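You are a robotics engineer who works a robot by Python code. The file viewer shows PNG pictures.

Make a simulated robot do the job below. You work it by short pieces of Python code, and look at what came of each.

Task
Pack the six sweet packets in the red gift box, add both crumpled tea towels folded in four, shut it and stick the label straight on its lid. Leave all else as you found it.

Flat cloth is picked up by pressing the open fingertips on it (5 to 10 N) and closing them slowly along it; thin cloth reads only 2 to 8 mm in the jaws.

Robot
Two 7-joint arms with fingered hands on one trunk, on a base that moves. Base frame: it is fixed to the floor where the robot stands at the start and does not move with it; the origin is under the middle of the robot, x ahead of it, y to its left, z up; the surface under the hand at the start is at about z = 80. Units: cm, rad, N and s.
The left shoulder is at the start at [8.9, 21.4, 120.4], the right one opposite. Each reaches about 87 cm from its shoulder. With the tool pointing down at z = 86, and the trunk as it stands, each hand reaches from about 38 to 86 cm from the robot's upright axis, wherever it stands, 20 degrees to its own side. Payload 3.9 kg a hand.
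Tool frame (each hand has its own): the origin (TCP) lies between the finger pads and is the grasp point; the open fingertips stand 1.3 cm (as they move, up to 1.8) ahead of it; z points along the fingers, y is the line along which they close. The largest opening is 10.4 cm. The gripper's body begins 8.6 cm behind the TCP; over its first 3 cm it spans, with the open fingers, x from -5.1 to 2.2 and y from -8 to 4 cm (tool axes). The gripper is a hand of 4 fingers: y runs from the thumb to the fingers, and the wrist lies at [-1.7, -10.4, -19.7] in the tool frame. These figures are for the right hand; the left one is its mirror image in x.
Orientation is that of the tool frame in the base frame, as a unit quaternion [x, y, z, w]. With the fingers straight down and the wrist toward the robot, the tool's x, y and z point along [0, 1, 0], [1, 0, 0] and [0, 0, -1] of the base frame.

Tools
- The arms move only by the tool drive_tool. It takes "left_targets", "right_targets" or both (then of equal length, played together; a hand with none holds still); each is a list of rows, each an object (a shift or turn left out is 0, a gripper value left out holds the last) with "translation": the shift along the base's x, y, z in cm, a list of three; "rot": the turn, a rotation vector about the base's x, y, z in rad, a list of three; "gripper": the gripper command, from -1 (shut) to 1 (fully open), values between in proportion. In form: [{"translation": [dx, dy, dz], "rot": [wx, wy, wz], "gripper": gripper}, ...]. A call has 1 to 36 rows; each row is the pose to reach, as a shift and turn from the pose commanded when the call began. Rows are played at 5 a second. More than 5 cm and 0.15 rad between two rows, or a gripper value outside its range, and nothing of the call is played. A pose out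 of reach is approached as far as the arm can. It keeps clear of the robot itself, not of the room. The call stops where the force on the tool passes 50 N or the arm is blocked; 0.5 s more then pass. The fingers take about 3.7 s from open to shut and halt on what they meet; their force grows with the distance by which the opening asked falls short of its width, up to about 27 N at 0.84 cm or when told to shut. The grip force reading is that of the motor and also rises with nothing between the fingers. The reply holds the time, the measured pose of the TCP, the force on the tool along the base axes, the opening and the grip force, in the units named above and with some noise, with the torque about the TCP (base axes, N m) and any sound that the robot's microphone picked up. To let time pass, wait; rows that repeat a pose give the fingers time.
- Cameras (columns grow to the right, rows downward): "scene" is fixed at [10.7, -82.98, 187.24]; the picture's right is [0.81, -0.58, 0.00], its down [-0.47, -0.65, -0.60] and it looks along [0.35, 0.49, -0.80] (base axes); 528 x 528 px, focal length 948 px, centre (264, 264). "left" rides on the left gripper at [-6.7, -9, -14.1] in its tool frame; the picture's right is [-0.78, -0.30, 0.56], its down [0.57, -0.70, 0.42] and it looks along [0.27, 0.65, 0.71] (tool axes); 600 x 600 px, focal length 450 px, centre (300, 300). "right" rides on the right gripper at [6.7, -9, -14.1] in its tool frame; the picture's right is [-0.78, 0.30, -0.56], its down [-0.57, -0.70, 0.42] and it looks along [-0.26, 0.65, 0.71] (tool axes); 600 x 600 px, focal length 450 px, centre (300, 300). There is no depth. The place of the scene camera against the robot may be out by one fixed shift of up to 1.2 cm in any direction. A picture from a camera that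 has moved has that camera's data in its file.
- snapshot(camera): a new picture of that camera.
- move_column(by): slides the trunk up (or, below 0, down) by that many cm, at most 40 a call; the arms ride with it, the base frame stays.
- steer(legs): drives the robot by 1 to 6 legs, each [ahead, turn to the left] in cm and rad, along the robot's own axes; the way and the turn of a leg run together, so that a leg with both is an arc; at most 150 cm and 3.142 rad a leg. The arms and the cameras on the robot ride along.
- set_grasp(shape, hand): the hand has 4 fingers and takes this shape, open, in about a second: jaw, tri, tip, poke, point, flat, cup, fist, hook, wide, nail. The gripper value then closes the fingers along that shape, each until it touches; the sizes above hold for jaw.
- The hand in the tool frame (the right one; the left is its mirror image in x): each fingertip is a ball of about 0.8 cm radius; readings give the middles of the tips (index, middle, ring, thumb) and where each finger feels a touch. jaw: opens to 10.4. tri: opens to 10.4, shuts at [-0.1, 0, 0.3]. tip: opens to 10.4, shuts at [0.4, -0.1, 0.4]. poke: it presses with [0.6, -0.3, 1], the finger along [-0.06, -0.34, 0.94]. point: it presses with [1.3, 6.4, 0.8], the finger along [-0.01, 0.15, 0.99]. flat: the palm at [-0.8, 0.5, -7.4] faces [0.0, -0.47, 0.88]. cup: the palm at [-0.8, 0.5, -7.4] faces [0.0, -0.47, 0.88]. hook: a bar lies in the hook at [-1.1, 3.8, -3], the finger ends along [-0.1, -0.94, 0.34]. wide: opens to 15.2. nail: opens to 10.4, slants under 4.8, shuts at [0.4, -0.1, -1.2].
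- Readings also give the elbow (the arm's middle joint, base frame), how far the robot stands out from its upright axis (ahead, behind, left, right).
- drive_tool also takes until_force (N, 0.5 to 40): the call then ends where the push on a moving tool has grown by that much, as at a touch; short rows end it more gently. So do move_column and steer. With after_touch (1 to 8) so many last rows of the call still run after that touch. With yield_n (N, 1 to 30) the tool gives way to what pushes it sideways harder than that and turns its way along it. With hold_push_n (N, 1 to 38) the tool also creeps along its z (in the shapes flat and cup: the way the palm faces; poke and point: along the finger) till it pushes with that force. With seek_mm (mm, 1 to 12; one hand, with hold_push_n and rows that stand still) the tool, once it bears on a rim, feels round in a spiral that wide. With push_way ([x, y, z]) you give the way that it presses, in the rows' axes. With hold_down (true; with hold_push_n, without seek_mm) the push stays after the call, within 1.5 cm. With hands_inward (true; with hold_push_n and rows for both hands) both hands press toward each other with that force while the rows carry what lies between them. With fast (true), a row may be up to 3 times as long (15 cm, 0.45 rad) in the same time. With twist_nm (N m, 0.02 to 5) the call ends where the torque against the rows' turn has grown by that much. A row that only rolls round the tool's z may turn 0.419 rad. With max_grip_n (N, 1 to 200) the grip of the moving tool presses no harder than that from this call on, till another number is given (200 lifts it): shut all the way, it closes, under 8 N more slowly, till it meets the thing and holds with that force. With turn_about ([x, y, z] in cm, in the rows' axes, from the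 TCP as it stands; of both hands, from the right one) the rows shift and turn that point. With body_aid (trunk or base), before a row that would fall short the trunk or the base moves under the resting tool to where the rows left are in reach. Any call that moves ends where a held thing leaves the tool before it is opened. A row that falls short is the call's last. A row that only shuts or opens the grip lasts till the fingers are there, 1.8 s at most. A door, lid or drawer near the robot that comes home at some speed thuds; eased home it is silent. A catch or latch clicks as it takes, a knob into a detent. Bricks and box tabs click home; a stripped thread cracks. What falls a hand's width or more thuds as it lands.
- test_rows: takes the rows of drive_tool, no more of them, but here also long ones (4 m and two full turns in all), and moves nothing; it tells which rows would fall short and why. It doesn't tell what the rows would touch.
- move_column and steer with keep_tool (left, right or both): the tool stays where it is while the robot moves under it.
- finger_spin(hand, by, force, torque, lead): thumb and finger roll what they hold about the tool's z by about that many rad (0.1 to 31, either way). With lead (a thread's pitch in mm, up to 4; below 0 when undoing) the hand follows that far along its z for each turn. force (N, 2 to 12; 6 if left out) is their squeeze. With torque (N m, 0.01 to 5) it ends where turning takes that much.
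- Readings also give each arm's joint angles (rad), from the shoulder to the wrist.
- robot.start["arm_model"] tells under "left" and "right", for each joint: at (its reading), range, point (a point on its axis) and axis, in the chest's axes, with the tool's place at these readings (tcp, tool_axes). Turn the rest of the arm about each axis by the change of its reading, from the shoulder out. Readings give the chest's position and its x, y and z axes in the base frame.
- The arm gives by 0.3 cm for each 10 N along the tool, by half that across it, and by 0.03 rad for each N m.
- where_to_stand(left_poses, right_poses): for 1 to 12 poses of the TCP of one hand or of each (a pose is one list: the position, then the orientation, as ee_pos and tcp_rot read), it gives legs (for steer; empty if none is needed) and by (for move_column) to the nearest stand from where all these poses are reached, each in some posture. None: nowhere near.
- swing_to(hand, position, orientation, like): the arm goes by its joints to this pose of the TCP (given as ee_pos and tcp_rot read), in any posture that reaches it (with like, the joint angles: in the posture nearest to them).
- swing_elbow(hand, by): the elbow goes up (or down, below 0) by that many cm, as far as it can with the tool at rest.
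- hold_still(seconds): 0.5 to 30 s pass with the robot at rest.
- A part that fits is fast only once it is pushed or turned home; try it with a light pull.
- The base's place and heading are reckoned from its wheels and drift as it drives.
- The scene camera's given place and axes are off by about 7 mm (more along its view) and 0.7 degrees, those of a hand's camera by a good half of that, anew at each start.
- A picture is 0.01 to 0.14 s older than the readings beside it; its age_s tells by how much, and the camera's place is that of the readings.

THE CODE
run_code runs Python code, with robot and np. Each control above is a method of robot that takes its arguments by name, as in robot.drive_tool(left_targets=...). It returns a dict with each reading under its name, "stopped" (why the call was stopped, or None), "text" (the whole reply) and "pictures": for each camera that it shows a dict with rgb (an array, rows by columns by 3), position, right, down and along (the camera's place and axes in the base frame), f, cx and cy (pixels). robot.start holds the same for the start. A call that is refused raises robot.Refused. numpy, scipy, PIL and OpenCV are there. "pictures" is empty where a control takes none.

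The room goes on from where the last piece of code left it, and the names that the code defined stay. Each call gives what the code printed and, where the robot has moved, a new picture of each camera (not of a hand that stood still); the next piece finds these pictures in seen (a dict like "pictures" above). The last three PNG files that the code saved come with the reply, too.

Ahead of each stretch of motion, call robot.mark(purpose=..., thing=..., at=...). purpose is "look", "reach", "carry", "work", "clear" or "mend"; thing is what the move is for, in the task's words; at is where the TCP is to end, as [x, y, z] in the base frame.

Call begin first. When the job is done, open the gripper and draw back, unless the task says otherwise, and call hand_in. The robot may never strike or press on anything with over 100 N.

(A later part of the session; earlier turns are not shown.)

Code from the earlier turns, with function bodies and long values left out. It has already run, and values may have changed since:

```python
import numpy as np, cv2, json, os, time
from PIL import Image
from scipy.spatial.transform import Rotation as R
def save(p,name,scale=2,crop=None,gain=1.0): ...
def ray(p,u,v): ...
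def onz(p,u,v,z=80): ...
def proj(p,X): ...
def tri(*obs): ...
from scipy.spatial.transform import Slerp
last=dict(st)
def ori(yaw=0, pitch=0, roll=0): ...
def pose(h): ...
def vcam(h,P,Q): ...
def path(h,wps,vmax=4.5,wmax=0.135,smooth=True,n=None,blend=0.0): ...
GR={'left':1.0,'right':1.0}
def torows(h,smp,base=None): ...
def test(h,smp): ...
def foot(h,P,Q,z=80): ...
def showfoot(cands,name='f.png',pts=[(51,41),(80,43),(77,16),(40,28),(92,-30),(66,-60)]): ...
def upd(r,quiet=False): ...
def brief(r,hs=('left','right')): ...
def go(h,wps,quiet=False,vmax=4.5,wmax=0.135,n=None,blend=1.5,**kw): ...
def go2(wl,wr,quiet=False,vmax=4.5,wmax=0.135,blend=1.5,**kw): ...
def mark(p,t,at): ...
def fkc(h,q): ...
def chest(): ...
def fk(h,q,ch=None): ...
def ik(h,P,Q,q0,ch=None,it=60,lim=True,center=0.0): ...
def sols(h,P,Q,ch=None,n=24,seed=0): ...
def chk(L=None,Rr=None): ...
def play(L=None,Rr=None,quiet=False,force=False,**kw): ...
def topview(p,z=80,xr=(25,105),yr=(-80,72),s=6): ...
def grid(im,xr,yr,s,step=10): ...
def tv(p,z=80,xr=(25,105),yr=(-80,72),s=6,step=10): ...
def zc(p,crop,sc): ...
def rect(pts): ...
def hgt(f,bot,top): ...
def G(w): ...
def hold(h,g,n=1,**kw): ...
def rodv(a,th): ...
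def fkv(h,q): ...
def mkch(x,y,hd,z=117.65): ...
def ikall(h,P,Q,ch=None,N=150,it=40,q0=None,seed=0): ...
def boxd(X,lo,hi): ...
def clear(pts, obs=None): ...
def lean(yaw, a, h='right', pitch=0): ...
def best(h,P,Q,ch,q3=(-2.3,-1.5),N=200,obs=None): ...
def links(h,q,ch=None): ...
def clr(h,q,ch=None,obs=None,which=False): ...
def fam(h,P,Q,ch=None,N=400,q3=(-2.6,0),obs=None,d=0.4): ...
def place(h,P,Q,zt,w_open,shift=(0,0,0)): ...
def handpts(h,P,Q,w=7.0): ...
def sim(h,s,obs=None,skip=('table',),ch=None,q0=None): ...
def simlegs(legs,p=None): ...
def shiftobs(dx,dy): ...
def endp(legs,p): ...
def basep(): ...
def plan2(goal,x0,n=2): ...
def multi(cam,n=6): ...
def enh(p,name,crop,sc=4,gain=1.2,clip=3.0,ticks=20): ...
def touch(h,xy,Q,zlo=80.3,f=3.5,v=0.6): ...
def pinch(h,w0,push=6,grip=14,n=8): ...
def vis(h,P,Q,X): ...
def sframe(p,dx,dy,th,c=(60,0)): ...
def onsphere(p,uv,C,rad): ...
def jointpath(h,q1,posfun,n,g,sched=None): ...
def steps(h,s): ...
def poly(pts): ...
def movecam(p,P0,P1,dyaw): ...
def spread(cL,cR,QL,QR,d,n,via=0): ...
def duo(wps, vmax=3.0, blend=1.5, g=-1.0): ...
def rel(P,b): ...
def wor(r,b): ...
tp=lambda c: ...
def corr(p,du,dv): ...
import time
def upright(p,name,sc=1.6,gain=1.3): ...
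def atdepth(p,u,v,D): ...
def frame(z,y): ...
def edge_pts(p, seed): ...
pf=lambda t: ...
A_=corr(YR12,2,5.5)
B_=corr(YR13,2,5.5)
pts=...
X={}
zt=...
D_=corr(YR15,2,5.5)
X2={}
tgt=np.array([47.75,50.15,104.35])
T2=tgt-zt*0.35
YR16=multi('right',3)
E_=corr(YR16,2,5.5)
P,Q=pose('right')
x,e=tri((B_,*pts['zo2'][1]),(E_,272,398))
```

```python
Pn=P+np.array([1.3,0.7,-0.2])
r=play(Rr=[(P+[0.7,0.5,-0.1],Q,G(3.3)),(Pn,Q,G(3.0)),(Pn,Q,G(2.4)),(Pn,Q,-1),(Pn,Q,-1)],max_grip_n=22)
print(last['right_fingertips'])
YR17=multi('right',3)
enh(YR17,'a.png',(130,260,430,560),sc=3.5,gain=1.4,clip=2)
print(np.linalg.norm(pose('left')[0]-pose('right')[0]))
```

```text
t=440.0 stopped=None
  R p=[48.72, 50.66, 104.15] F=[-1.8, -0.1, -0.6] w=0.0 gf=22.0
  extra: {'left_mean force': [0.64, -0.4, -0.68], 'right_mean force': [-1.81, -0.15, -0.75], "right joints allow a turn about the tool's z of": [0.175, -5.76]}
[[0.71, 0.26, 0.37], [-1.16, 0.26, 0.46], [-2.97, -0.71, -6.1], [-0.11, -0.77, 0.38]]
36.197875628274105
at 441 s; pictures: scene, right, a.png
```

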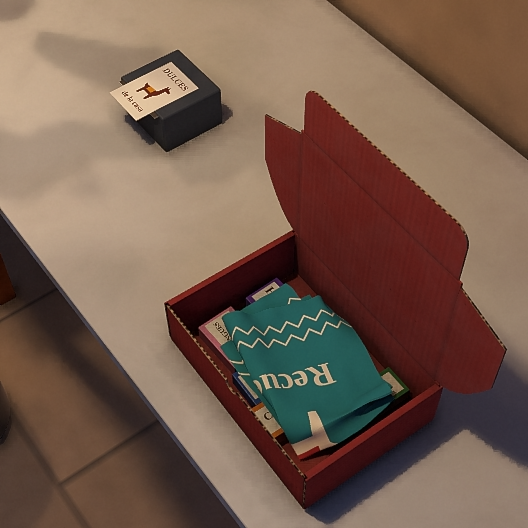

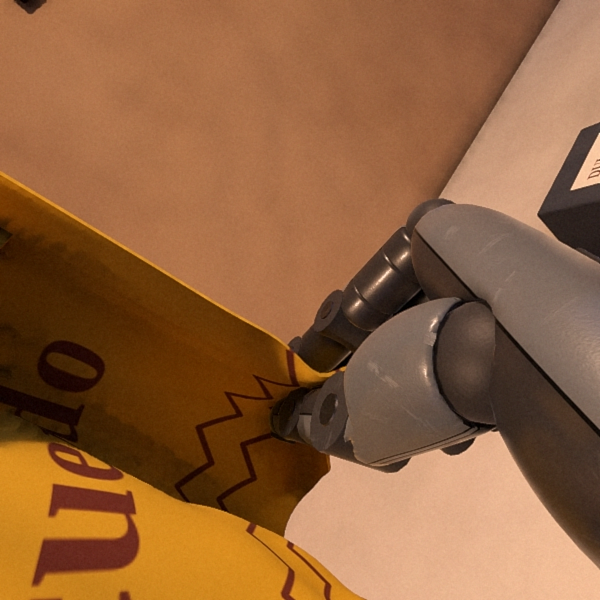

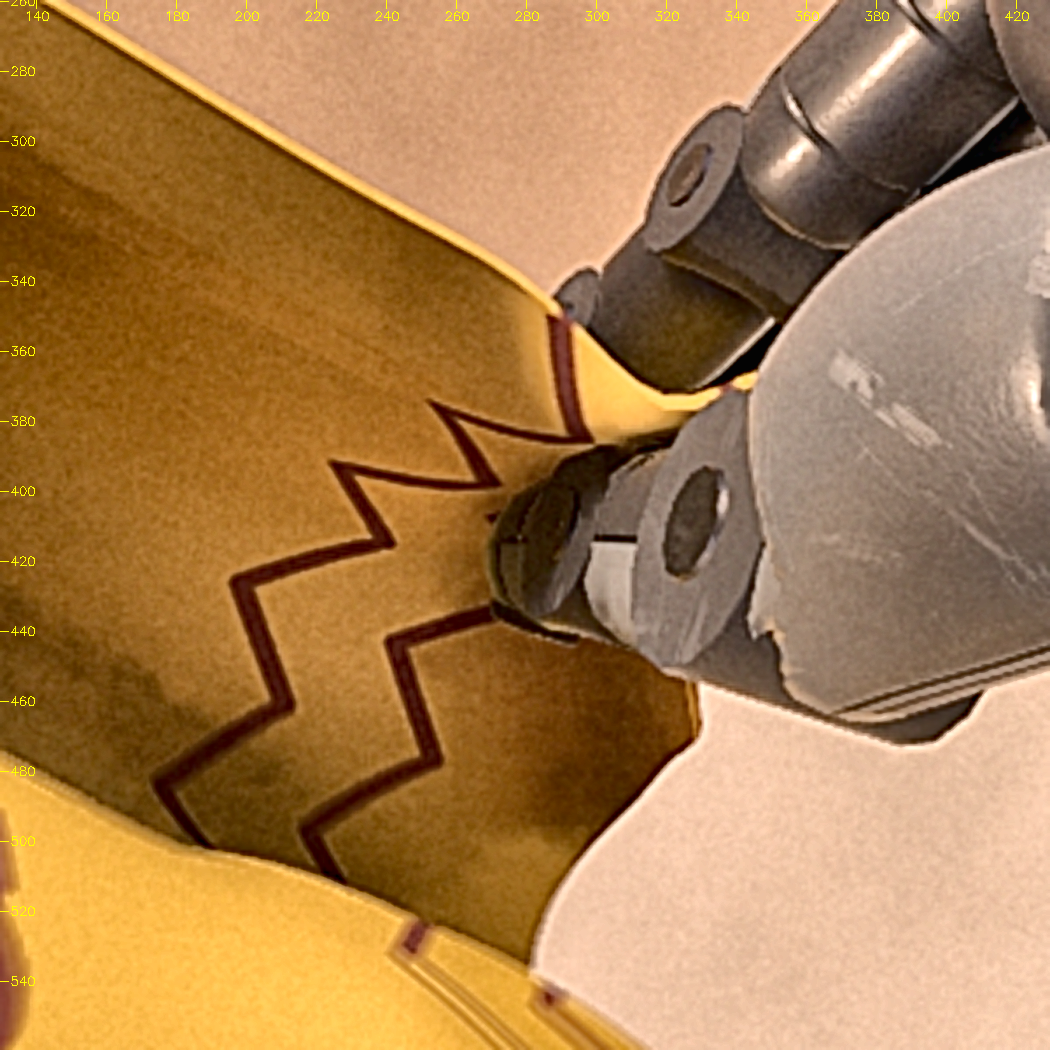

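```python
cL=np.array([51.4,62.6,116.]);cR=np.array([52.7,27.4,116.]);QL=ori(2,-10,-22);QR=ori(2,-10,0)
n=24
sl,sr=spread(cL,cR,QL,QR,2.0,n)
ok,t=chk(sl,sr);print(t[:400]);sim('left',sl);sim('right',sr)
print(last['right_joint angles'])
```

```text
every row is in reach
left fingertips at the last pose, as now bent (base frame): [[51.8, 61.8, 115.9], [51.1, 63.5, 115.5], [51.7, 67.8, 120.9], [50.4, 62.6, 115.9]]
right fingertips at the last pose, as now bent (base frame): [[52.9, 28.1, 115.6], [52.8, 26.2, 115.5], [53.4, 24.4, 122.5], [51.8, 27.2, 115.8]]
sim: n=24 ikfail=0 arm 40.4 (table0 row 23) hand 38.4 (wall row 23) qend=[ 1.72  1.48 -1.35  1.99  1.78 -1.09  1.08]
sim: n=24 ikfail=5 arm 9.6 (table1 row 0) hand 20.7 (holder row 7) qend=[ 0.76  0.49 -0.16  2.1   0.58 -1.99  0.93]
[0.14, -0.021, -0.869, 1.82, -1.246, -1.185, 2.684]
at 442 s; pictures: scene
```

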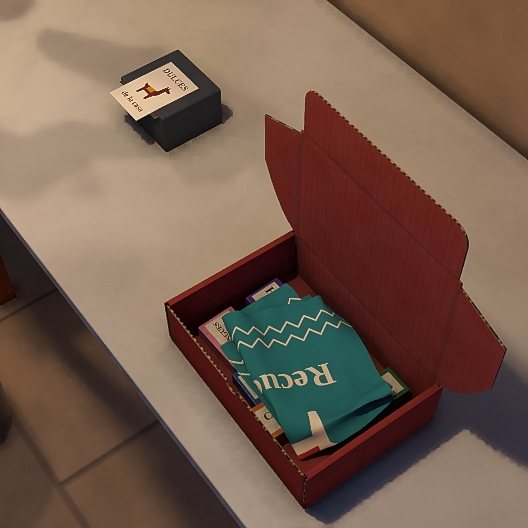

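```python
mark('work','yellow tea towel: spread it by its long edge',cR)
r=play(sl,sr)
time.sleep(2.0)
print(last['right_joint angles'])
YL14=multi('left',2);YR18=multi('right',2);S=multi('scene',2)
enh(S,'s.png',(0,0,240,160),sc=4,gain=1.3,clip=2)
```

```text
t=447.0 stopped=None
  L p=[51.33, 62.53, 115.98] F=[0.6, -1.4, -0.3] w=0.0 gf=21.5
  R p=[52.68, 27.4, 115.99] F=[-0.4, 1.0, -0.5] w=0.0 gf=21.8
  extra: {"left joints allow a turn about the tool's z of": [2.269, -2.094], "right joints allow a turn about the tool's z of": [2.094, -1.92]}
[1.112, 1.009, -0.503, 1.911, 1.201, -1.855, 0.899]
at 450 s; pictures: scene, right, left, s.png
```

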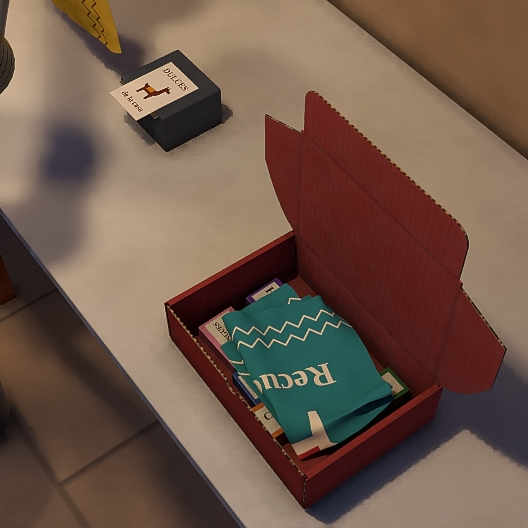

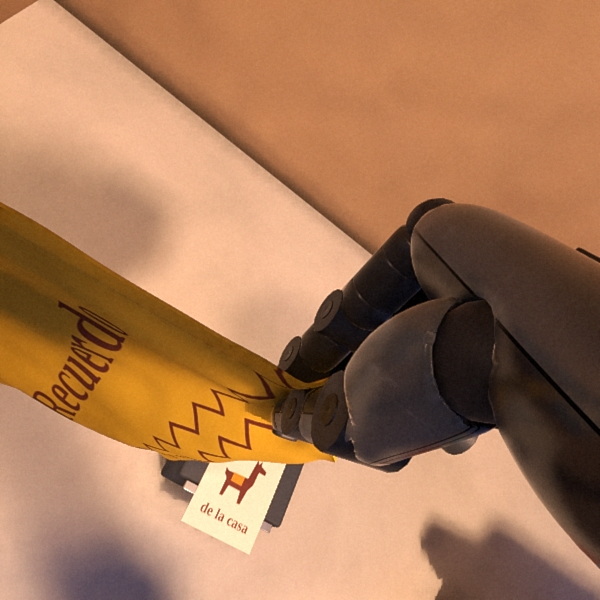

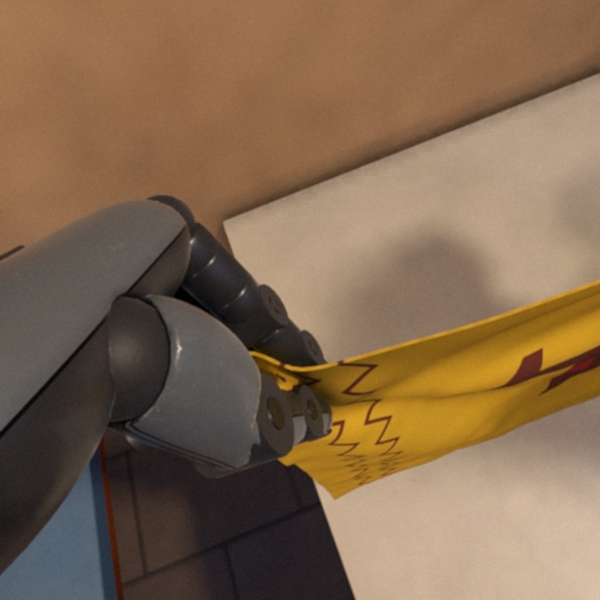

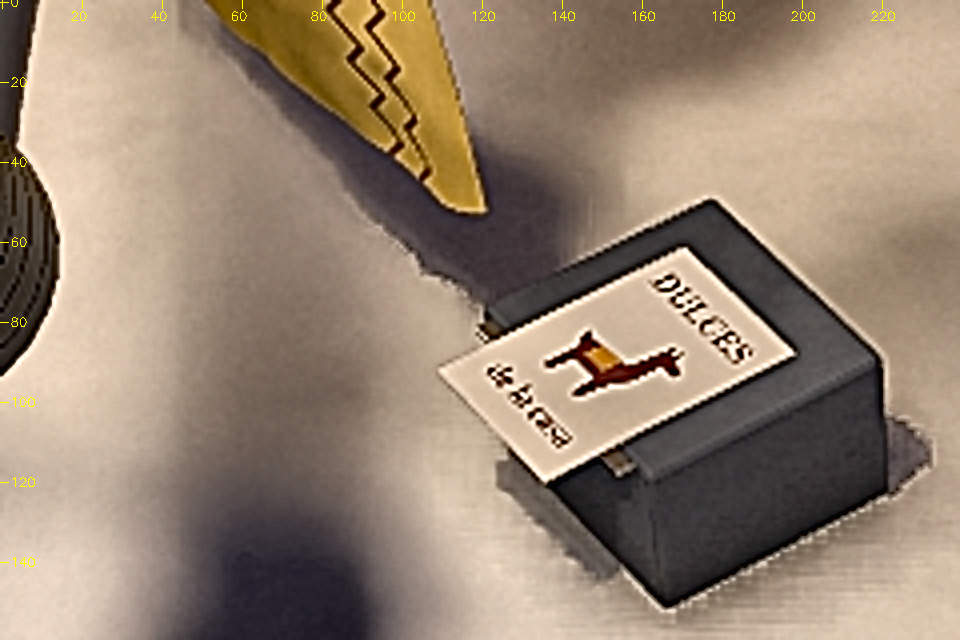

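```python
def duo(wps,vmax=3.0,blend=1.5,g=-1.0,rl=(0,0)):
    wl=[];wr=[]
    for w in wps:
        c,d,yw,pt=w[:4];r2=w[4] if len(w)>4 else rl
        u=np.array([-np.sin(np.radians(yw)),np.cos(np.radians(yw)),0]);c=np.array(c,float)
        wl.append((c+u*d/2,ori(yw,pt,r2[0]),g));wr.append((c-u*d/2,ori(yw,pt,r2[1]),g))
    P0={h:pose(h) for h in('left','right')}
    W={'left':[(P0['left'][0],P0['left'][1],GR['left'])]+wl,'right':[(P0['right'][0],P0['right'][1],GR['right'])]+wr}
    L=[max(max(np.linalg.norm(W[h][i+1][0]-W[h][i][0])/vmax,(W[h][i+1][1]*W[h][i][1].inv()).magnitude()/0.1,1e-3) for h in W) for i in range(len(wps))]
    c=np.r_[0,np.cumsum(L)];T=c[-1];n=int(np.ceil(T+1))
    w=np.ones(n)
    if n>2: w[0]=0.5;w[-1]=0.45
    s=np.clip(np.cumsum(w)/w.sum()*T,0,T);out={}
    for h in W:
        Pa=np.array([x[0] for x in W[h]]);sl=Slerp(c,R.concatenate([x[1] for x in W[h]]));Gs=[x[2] for x in W[h]]
        pf=lambda x:np.array([np.interp(x,c,Pa[:,k]) for k in range(3)])
        o=[]
        for x in s:
            b=min(blend,x,T-x)
            p=np.mean([pf(x+d) for d in np.linspace(-b,b,9)],0) if b>0 else pf(x)
            o.append((p,sl([x])[0],float(np.interp(x,c,Gs))))
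        out[h]=o
    return out['left'],out['right']
S2=sframe(S,-4.5,0.5,0.8);print([onz(S2,121,52,z).round(1) for z in (85,87,89)])
for xe in (34.5,35.5,37):
    sl,sr=duo([((61.5,45.4,114),35.0,2,-15),((62,45.4,111),35.0,2,-15),((58,45.3,107),35.0,2,-15),((47.5,44.9,99.8),35.0,2,-15),((xe,44.5,93.2),35.0,2,-15)],vmax=2.0,blend=1.2,rl=(-18,0))
    ok,t=chk(sl,sr);print(xe,len(sl),t[:300].split('\n')[0])
    if ok: break
sim('left',sl);sim('right',sr)
mark('work','yellow tea towel: lay its lower half on the table',sr[-1][0])
r=play(sl,sr)
PLc=multi('left',3);PRc=multi('right',3);S=multi('scene',3)
a=np.asarray(tv(PLc,80,(25,75),(20,72),12,5));b=np.asarray(tv(PRc,80,(25,75),(15,67),12,5))
Image.fromarray(np.hstack([a,b])).save('t.png')
```

```text
[array([56.6, 28.4, 85. ]), array([55.6, 26.2, 87. ]), array([54.7, 24. , 89. ])]
34.5 24 every row is in reach
sim: n=24 ikfail=4 arm 27.5 (table4 row 19) hand 28.0 (wall row 5) qend=[ 1.43  1.64 -1.6   2.46  1.24 -0.82  1.4 ]
sim: n=24 ikfail=3 arm 23.8 (holder4 row 20) hand 10.6 (holder row 18) qend=[ 0.46  1.21 -0.54  2.45  0.97 -1.59  1.13]
t=456.7 stopped=None
  L p=[34.05, 62.0, 93.21] F=[0.7, -0.4, -0.3] w=0.0 gf=21.5
  R p=[35.17, 26.97, 93.15] F=[-0.7, 0.3, -0.3] w=0.0 gf=22.2
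  extra: {"left joints allow a turn about the tool's z of": [4.189, -0.175], "right joints allow a turn about the tool's z of": [0.0, -4.189]}
at 457 s; pictures: scene, right, left, t.png
```

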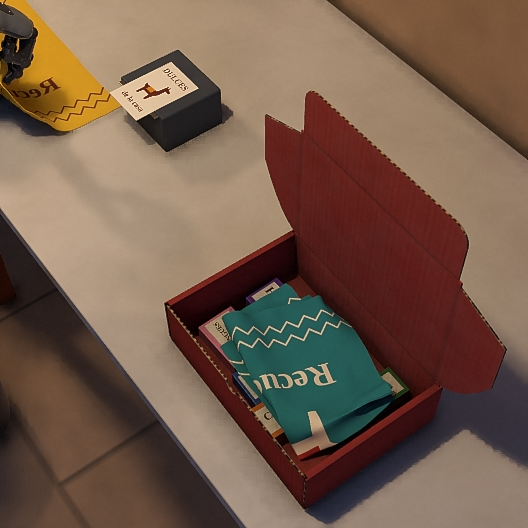

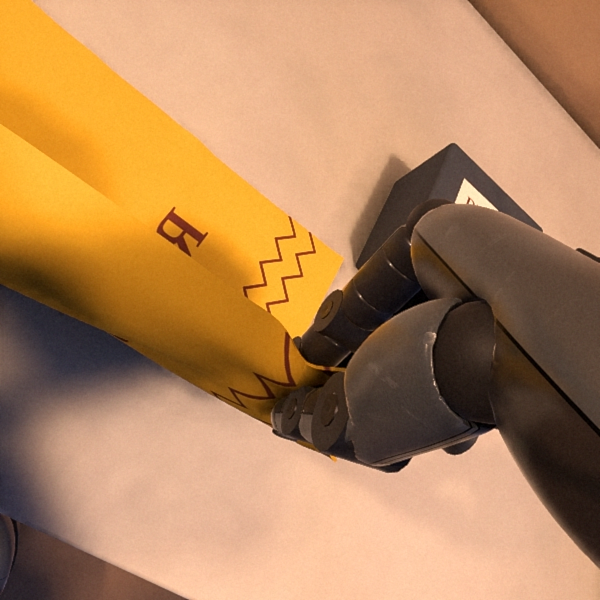

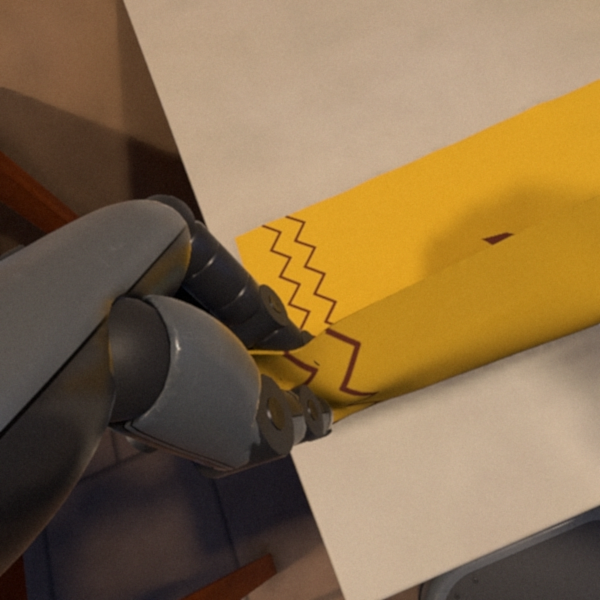

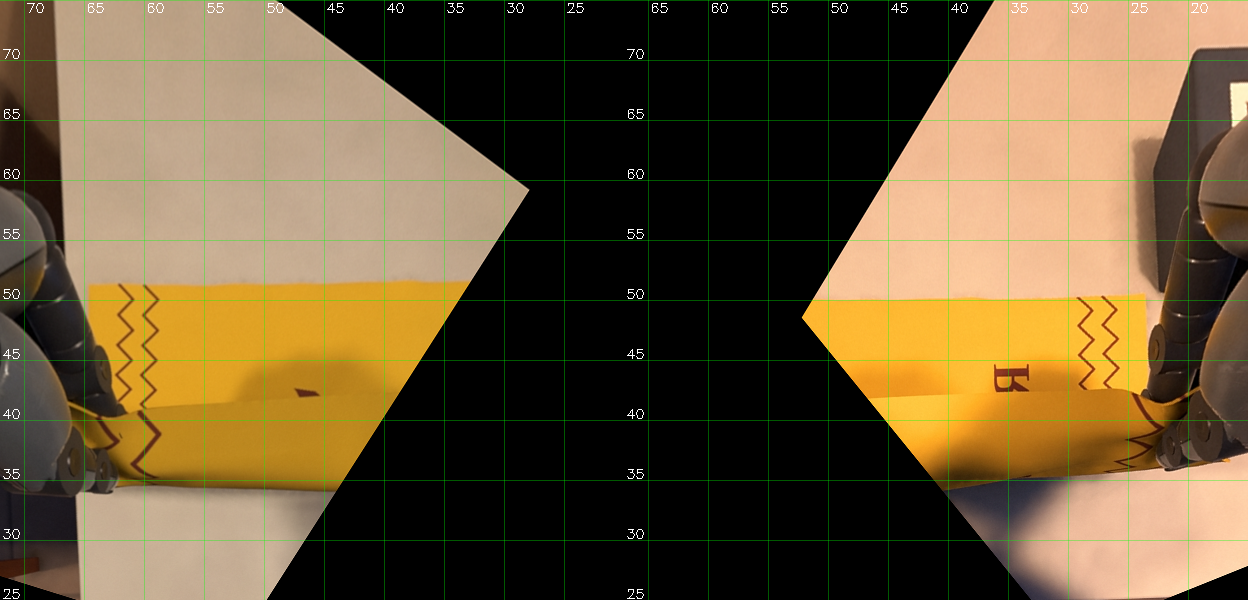

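```python
OBS2={'holder':((50.3,9,79),(63,22.9,87.0)),'label':((47.0,11,86),(60,20.6,87.2)),'table':((24,-74,70),(98,67,80))}
sl,sr=duo([((38.5,44.5,91.5),35.1,1,-20,(-17,-4)),((43,44.5,88.3),35.1,0,-24,(-16,-10)),((46.2,44.5,85.2),35.1,-1,-24,(-15,-16)),((47.6,44.5,82.6),35.1,-1,-22,(-14,-18))],vmax=1.8,blend=0.8)
print(chk(sl,sr)[1])
for p,Q,g in sr[-5:]:
    X=p+Q.apply([[-3.4,2.5,-4.2],[-3,-0.5,-6.4],[-3.6,3.3,-8.5],[-1.1,3.3,-3.2],[-1.1,0.8,0.4]])
    print(p.round(1),{k:round(float((boxd(X,*v)-1.1).min()),1) for k,v in OBS2.items()})
mark('work','yellow tea towel: first fold',sr[-1][0])
r=play(sl,sr)
PLc=multi('left',3);PRc=multi('right',3)
a=np.asarray(tv(PLc,80,(30,65),(35,72),16,5));b=np.asarray(tv(PRc,80,(30,65),(15,52),16,5))
Image.fromarray(np.hstack([a,b])).save('t.png')
```

```text
every row is in reach
left fingertips at the last pose, as now bent (base frame): [[48.0, 61.3, 82.2], [47.6, 63.1, 82.2], [49.6, 66.5, 88.0], [46.9, 62.2, 82.7]]
right fingertips at the last pose, as now bent (base frame): [[47.3, 27.5, 82.0], [47.3, 25.8, 82.6], [49.4, 26.0, 89.5], [46.5, 26.8, 82.7]]
[43.9 27.  87.4] {'holder': 3.5, 'label': 4.1, 'table': 5.8}
[45.  27.  86.2] {'holder': 2.2, 'label': 3.6, 'table': 4.6}
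[46.  27.  84.8] {'holder': 1.2, 'label': 3.3, 'table': 3.3}
[46.9 27.  83.3] {'holder': 0.9, 'label': 3.2, 'table': 1.9}
[47.3 27.  82.6] {'holder': 0.9, 'label': 3.2, 'table': 1.2}
t=459.9 stopped=None
  L p=[47.85, 62.11, 82.66] F=[0.3, -1.8, -0.2] w=0.0 gf=22.3
  R p=[47.21, 27.03, 82.62] F=[-0.8, 1.6, -0.4] w=0.0 gf=21.5
  extra: {"left joints allow a turn about the tool's z of": [2.094, -0.873], "right joints allow a turn about the tool's z of": [2.269, -2.443]}
at 460 s; pictures: scene, right, left, t.png
```

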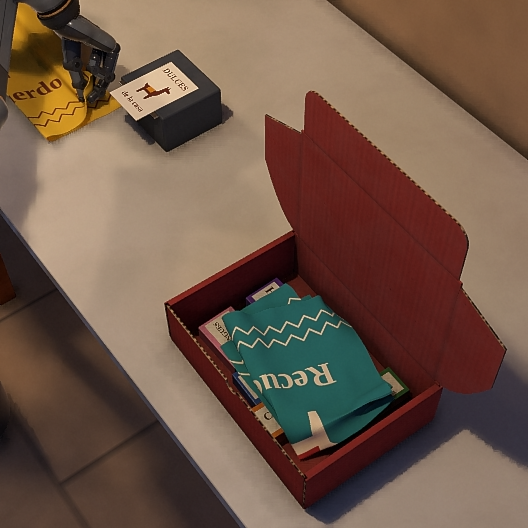

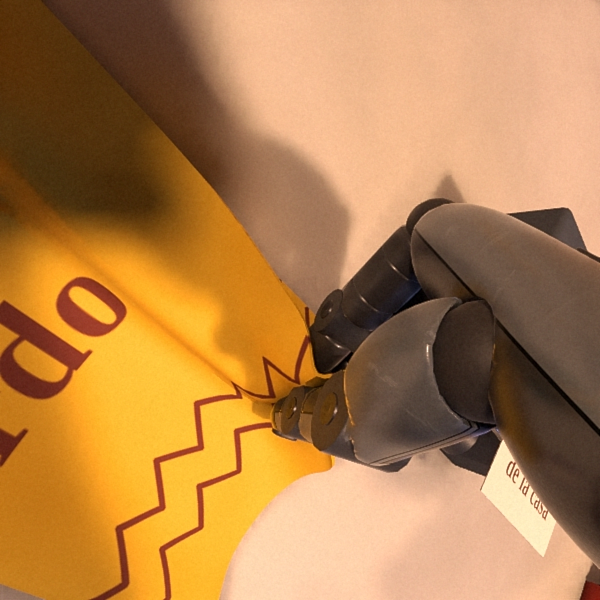

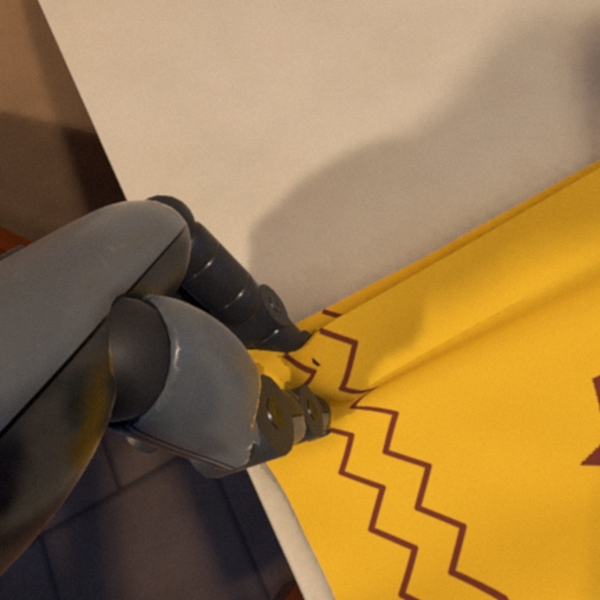

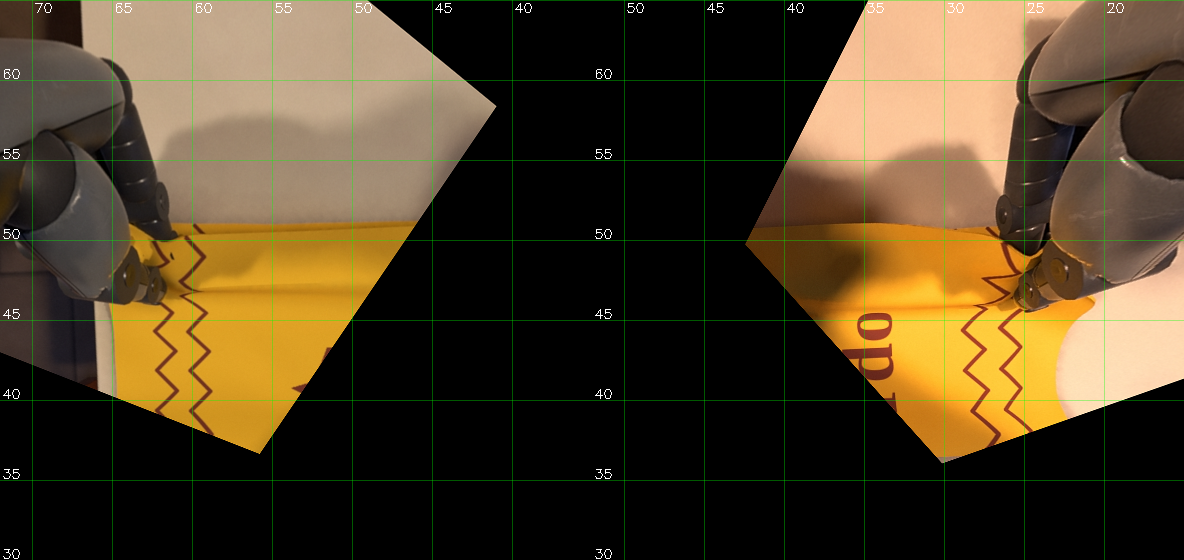

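```python
PL,QL=pose('left');PR,QR=pose('right')
a=np.array([0.1,-0.15,0]);b=np.array([-0.1,0.15,0])
mark('clear','yellow tea towel: let go of the first fold',PR+[0,2,9])
sl=[(PL+a,QL,-1),(PL+a,QL,G(3.4))];sr=[(PR+b,QR,-1),(PR+b,QR,G(3.4))]
r=play(sl,sr,quiet=True)
sl=path('left',[(PL+[1.0,0.5,2.5],QL,G(4.4)),(PL+[0,0.5,10],ori(-5,-15,-8),G(5))],2.5,0.1,n=6,blend=0.7)
sr=path('right',[(PR+[0.8,0.3,2.5],QR,G(4.4)),(PR+[-0.5,2,10],ori(8,-14,-8),G(5.5))],2.5,0.1,n=6,blend=0.7)
r=play(sl,sr)
PLc=multi('left',3);PRc=multi('right',3)
a=np.asarray(tv(PLc,80.2,(30,65),(35,72),16,5));b=np.asarray(tv(PRc,80.2,(30,65),(15,52),16,5))
Image.fromarray(np.hstack([a,b])).save('t.png')
```

```text
t=463.2 stopped=None
  L p=[47.89, 62.64, 92.57] F=[0.5, -0.4, -0.3] w=4.9 gf=0.0
  R p=[46.75, 29.13, 92.62] F=[-0.4, 0.0, -0.3] w=5.38 gf=0.2
  extra: {"left joints allow a turn about the tool's z of": [3.491, -2.793], "right joints allow a turn about the tool's z of": [2.443, -3.84]}
at 463 s; pictures: scene, right, left, t.png
```

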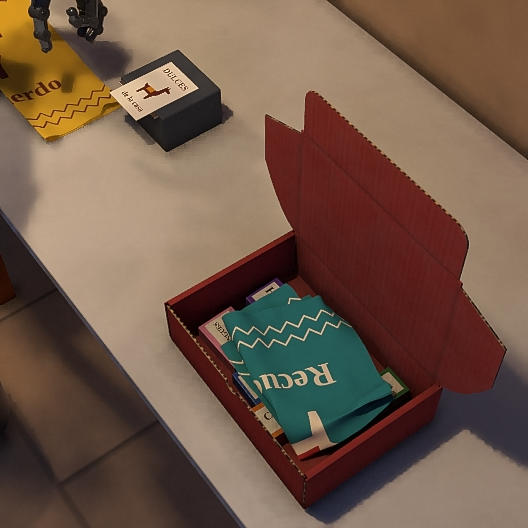

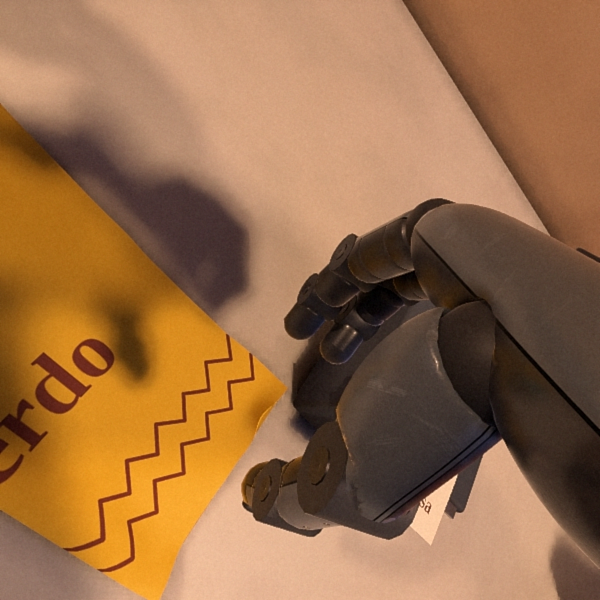

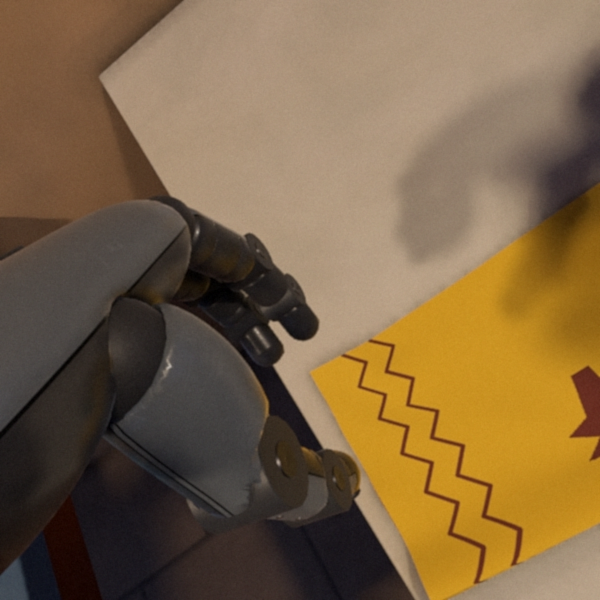

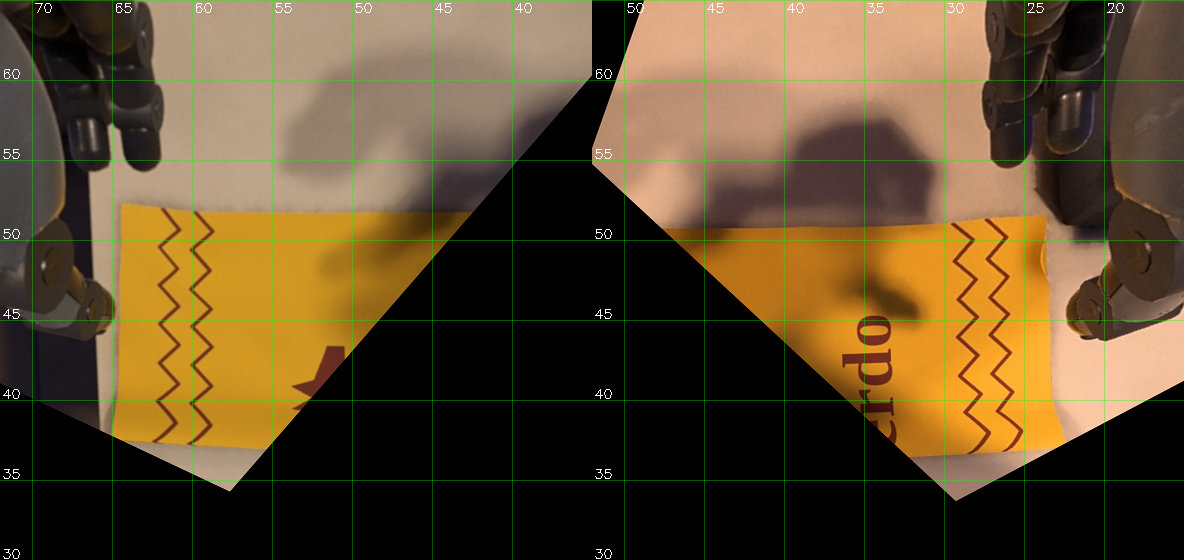

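```python
QP=ori(90,0,0)
wr=[((46,37,95),ori(55,-5,0),G(6.5)),((44.3,44.1,88),QP,G(7))]
n=14
sr=path('right',wr,n=n)
for cand in [((32,76,98),ori(-20,-5,0)),((34,77,98),ori(-15,-8,0)),((36,78,98),ori(-10,-10,0))]:
    sl=path('left',[((44,70,97),ori(-10,-10,-4),G(5)),(cand[0],cand[1],G(5))],n=n)
    ok,t=chk(sl,sr);print(ok,t[:200])
    if ok: break
sim('left',sl);sim('right',sr)
mark('reach','yellow tea towel: its middle, for the second fold',(44.3,44.1,81.5))
r=play(sl,sr)
PL2=multi('left',3);PR2=multi('right',3)
a=np.asarray(tv(PL2,80.2,(30,60),(25,72),14,5));b=np.asarray(tv(corr(PR2,2,5.5),80.2,(30,60),(25,72),14,5))
Image.fromarray(np.hstack([a,b])).save('t.png')
```

```text
False left hand would fall short: row 13, 14 (row 13: joint 1, 4 at its end (1 is at the shoulder); short by 1.5 cm and 0.017 rad; another posture of the arm reaches the last pose; with body_aid the robot l
True every row is in reach
left fingertips at the last pose, as now bent (base frame): [[36.7, 75.2, 97.2], [37.4, 77.2, 97.2], [34.8, 79.8, 103.5], [30.7, 77.8, 98.2]]
right fingertips at the last pose, a
sim: n=14 ikfail=1 arm 16.3 (table1 row 0) hand 38.2 (holder row 0) qend=[-0.01  0.64  0.22  2.49  0.86 -1.87  0.2 ]
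sim: n=14 ikfail=0 arm 15.1 (table0 row 13) hand 6.9 (holder row 0) qend=[ 0.62  0.64 -0.66  1.93  1.27 -1.34 -0.53]
t=466.4 stopped=None
  L p=[33.99, 76.92, 98.01] F=[0.6, -0.4, -0.3] w=4.93 gf=0.1
  R p=[44.29, 44.07, 87.98] F=[-0.4, -0.2, -0.2] w=6.75 gf=0.1
  extra: {"left joints allow a turn about the tool's z of": [3.665, 0.0], "right joints allow a turn about the tool's z of": [2.269, -2.793]}
at 466 s; pictures: scene, right, left, t.png
```

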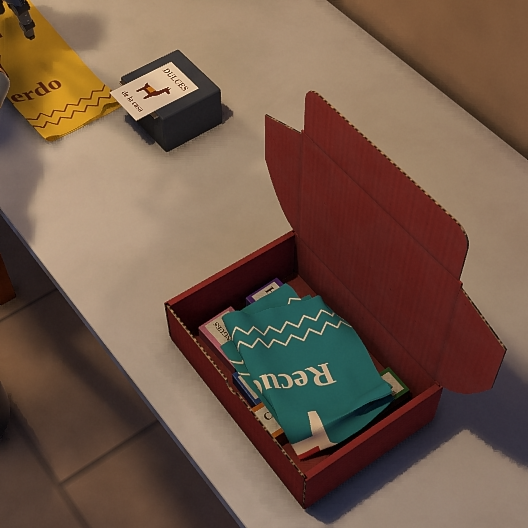

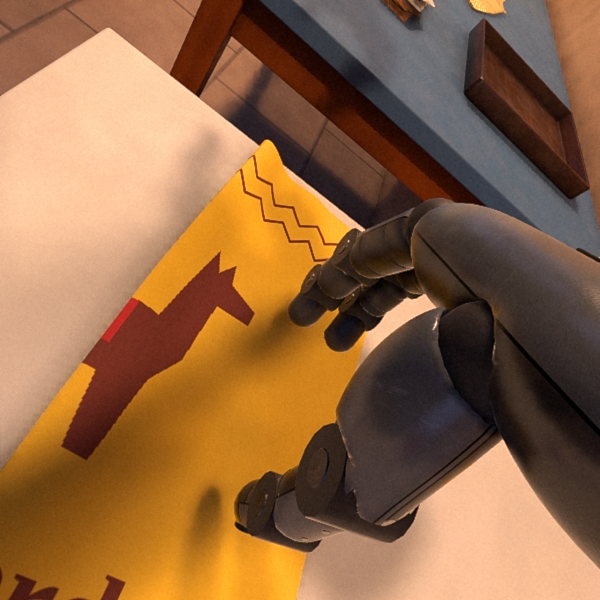

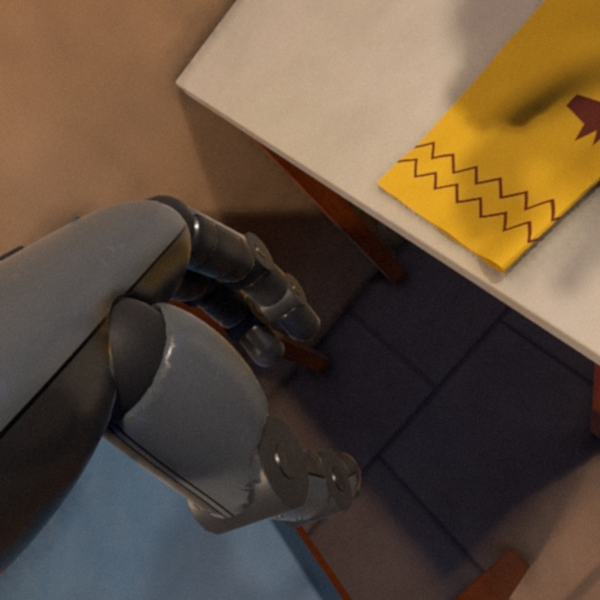

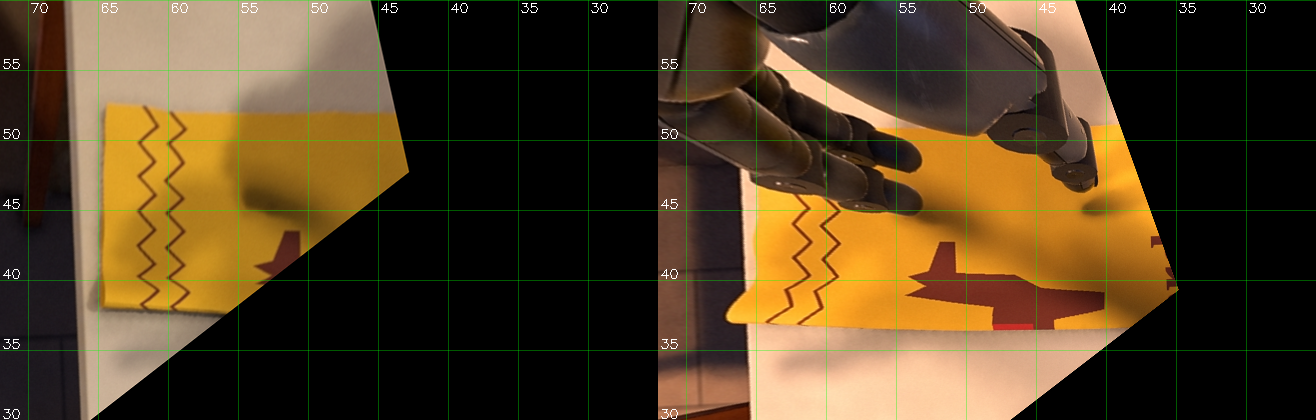

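```python
mark('reach','yellow tea towel: pinch its middle',(44.4,44.2,81.5))
r=go('right',[((44.4,44.2,83.2),QP,G(7))],vmax=3,quiet=True)
r=touch('right',(44.4,44.2),QP,zlo=80.3)
r=pinch('right',7,push=6,grip=26,n=14)
PL2=multi('left',3);PR2=multi('right',3);S=multi('scene',4)
a=np.asarray(tv(PL2,80.2,(30,60),(40,72),18,5));b=np.asarray(tv(sframe(S,-4.5,0.5,0.8),80.2,(30,60),(18,50),18,5))
Image.fromarray(np.hstack([a,b])).save('t.png')
```

```text
t=469.7 stopped=stopped in row 6 (right hand): the force on the tool changed by as much as was asked; the commanded pose now lies on the row's line, as far along as the tool got
  R p=[44.36, 44.2, 81.32] F=[-0.8, -0.6, 1.3] w=6.75 gf=0.0
  extra: {"right joints allow a turn about the tool's z of": [2.443, -2.793], 'stopped in row 6 (right hand)': "the force on the tool changed by as much as was asked; the commanded pose now lies on the row's line, as far along as the tool got"}
t=476.4 stopped=None
  R p=[44.37, 44.38, 81.22] F=[-1.4, 1.4, 6.7] w=0.7 gf=25.3
  extra: {'left_mean force': [0.6, -0.37, -0.26], 'right_mean force': [-0.84, 0.32, 5.61], "right joints allow a turn about the tool's z of": [2.443, -2.793]}
  tips [[0.79, 1.21, 0.29], [-1.13, 0.93, 0.19], [-2.97, -0.49, -6.38], [0.06, -0.18, 0.04]]
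at 476 s; pictures: scene, right, t.png
```

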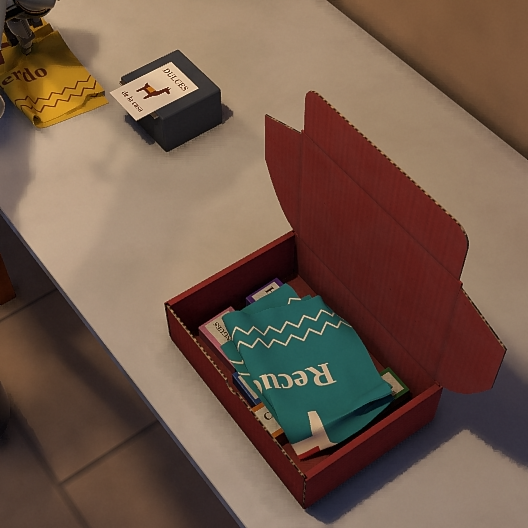

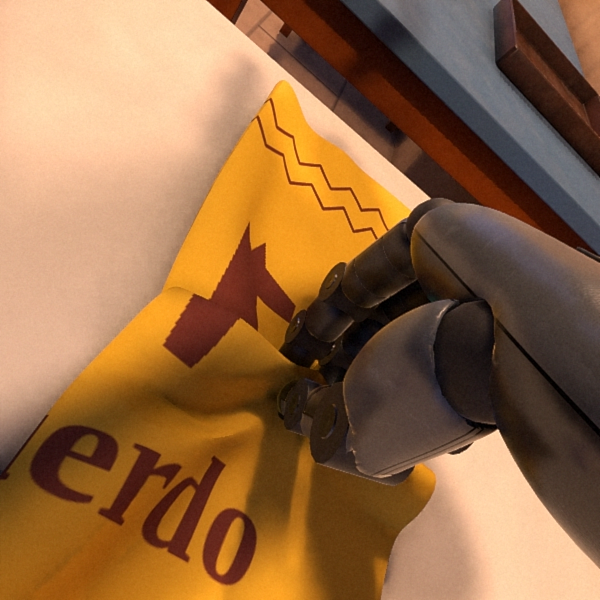

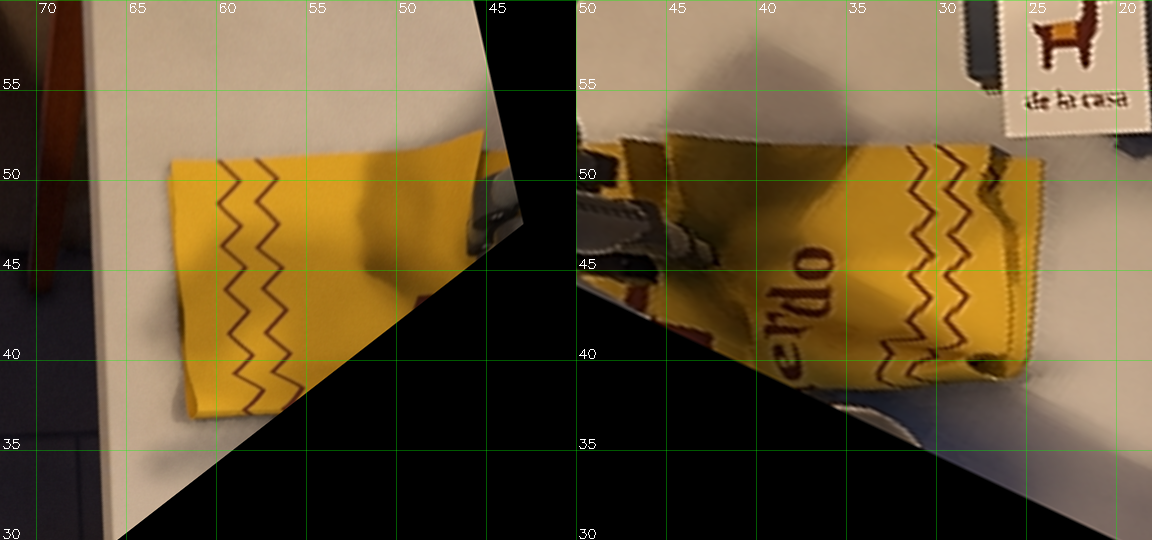

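```python
S=multi('scene',12);S2=sframe(S,-4.5,0.5,0.8)
for uv in [(48,141),(90,122),(114,110),(40,127),(75,115),(107,103)]: print(uv,onz(S2,*uv,80.2).round(1))
enh(S,'a.png',(0,10,130,150),sc=8,gain=1.3,clip=2,ticks=10)
PR2=multi('right',6);enh(PR2,'b.png',(140,250,460,600),sc=3.2,gain=1.5,clip=2.5)
PL2=multi('left',6);enh(PL2,'c.png',(380,0,600,270),sc=4,gain=1.3,clip=2.5)
```

```text
(48, 141) [39.1 21.9 80.2]
(90, 122) [46.6 21.8 80.2]
(114, 110) [51.  22.  80.2]
(40, 127) [39.5 25.3 80.2]
(75, 115) [45.3 24.6 80.2]
(107, 103) [50.9 24.1 80.2]
at 476 s; pictures: a.png, b.png, c.png
```

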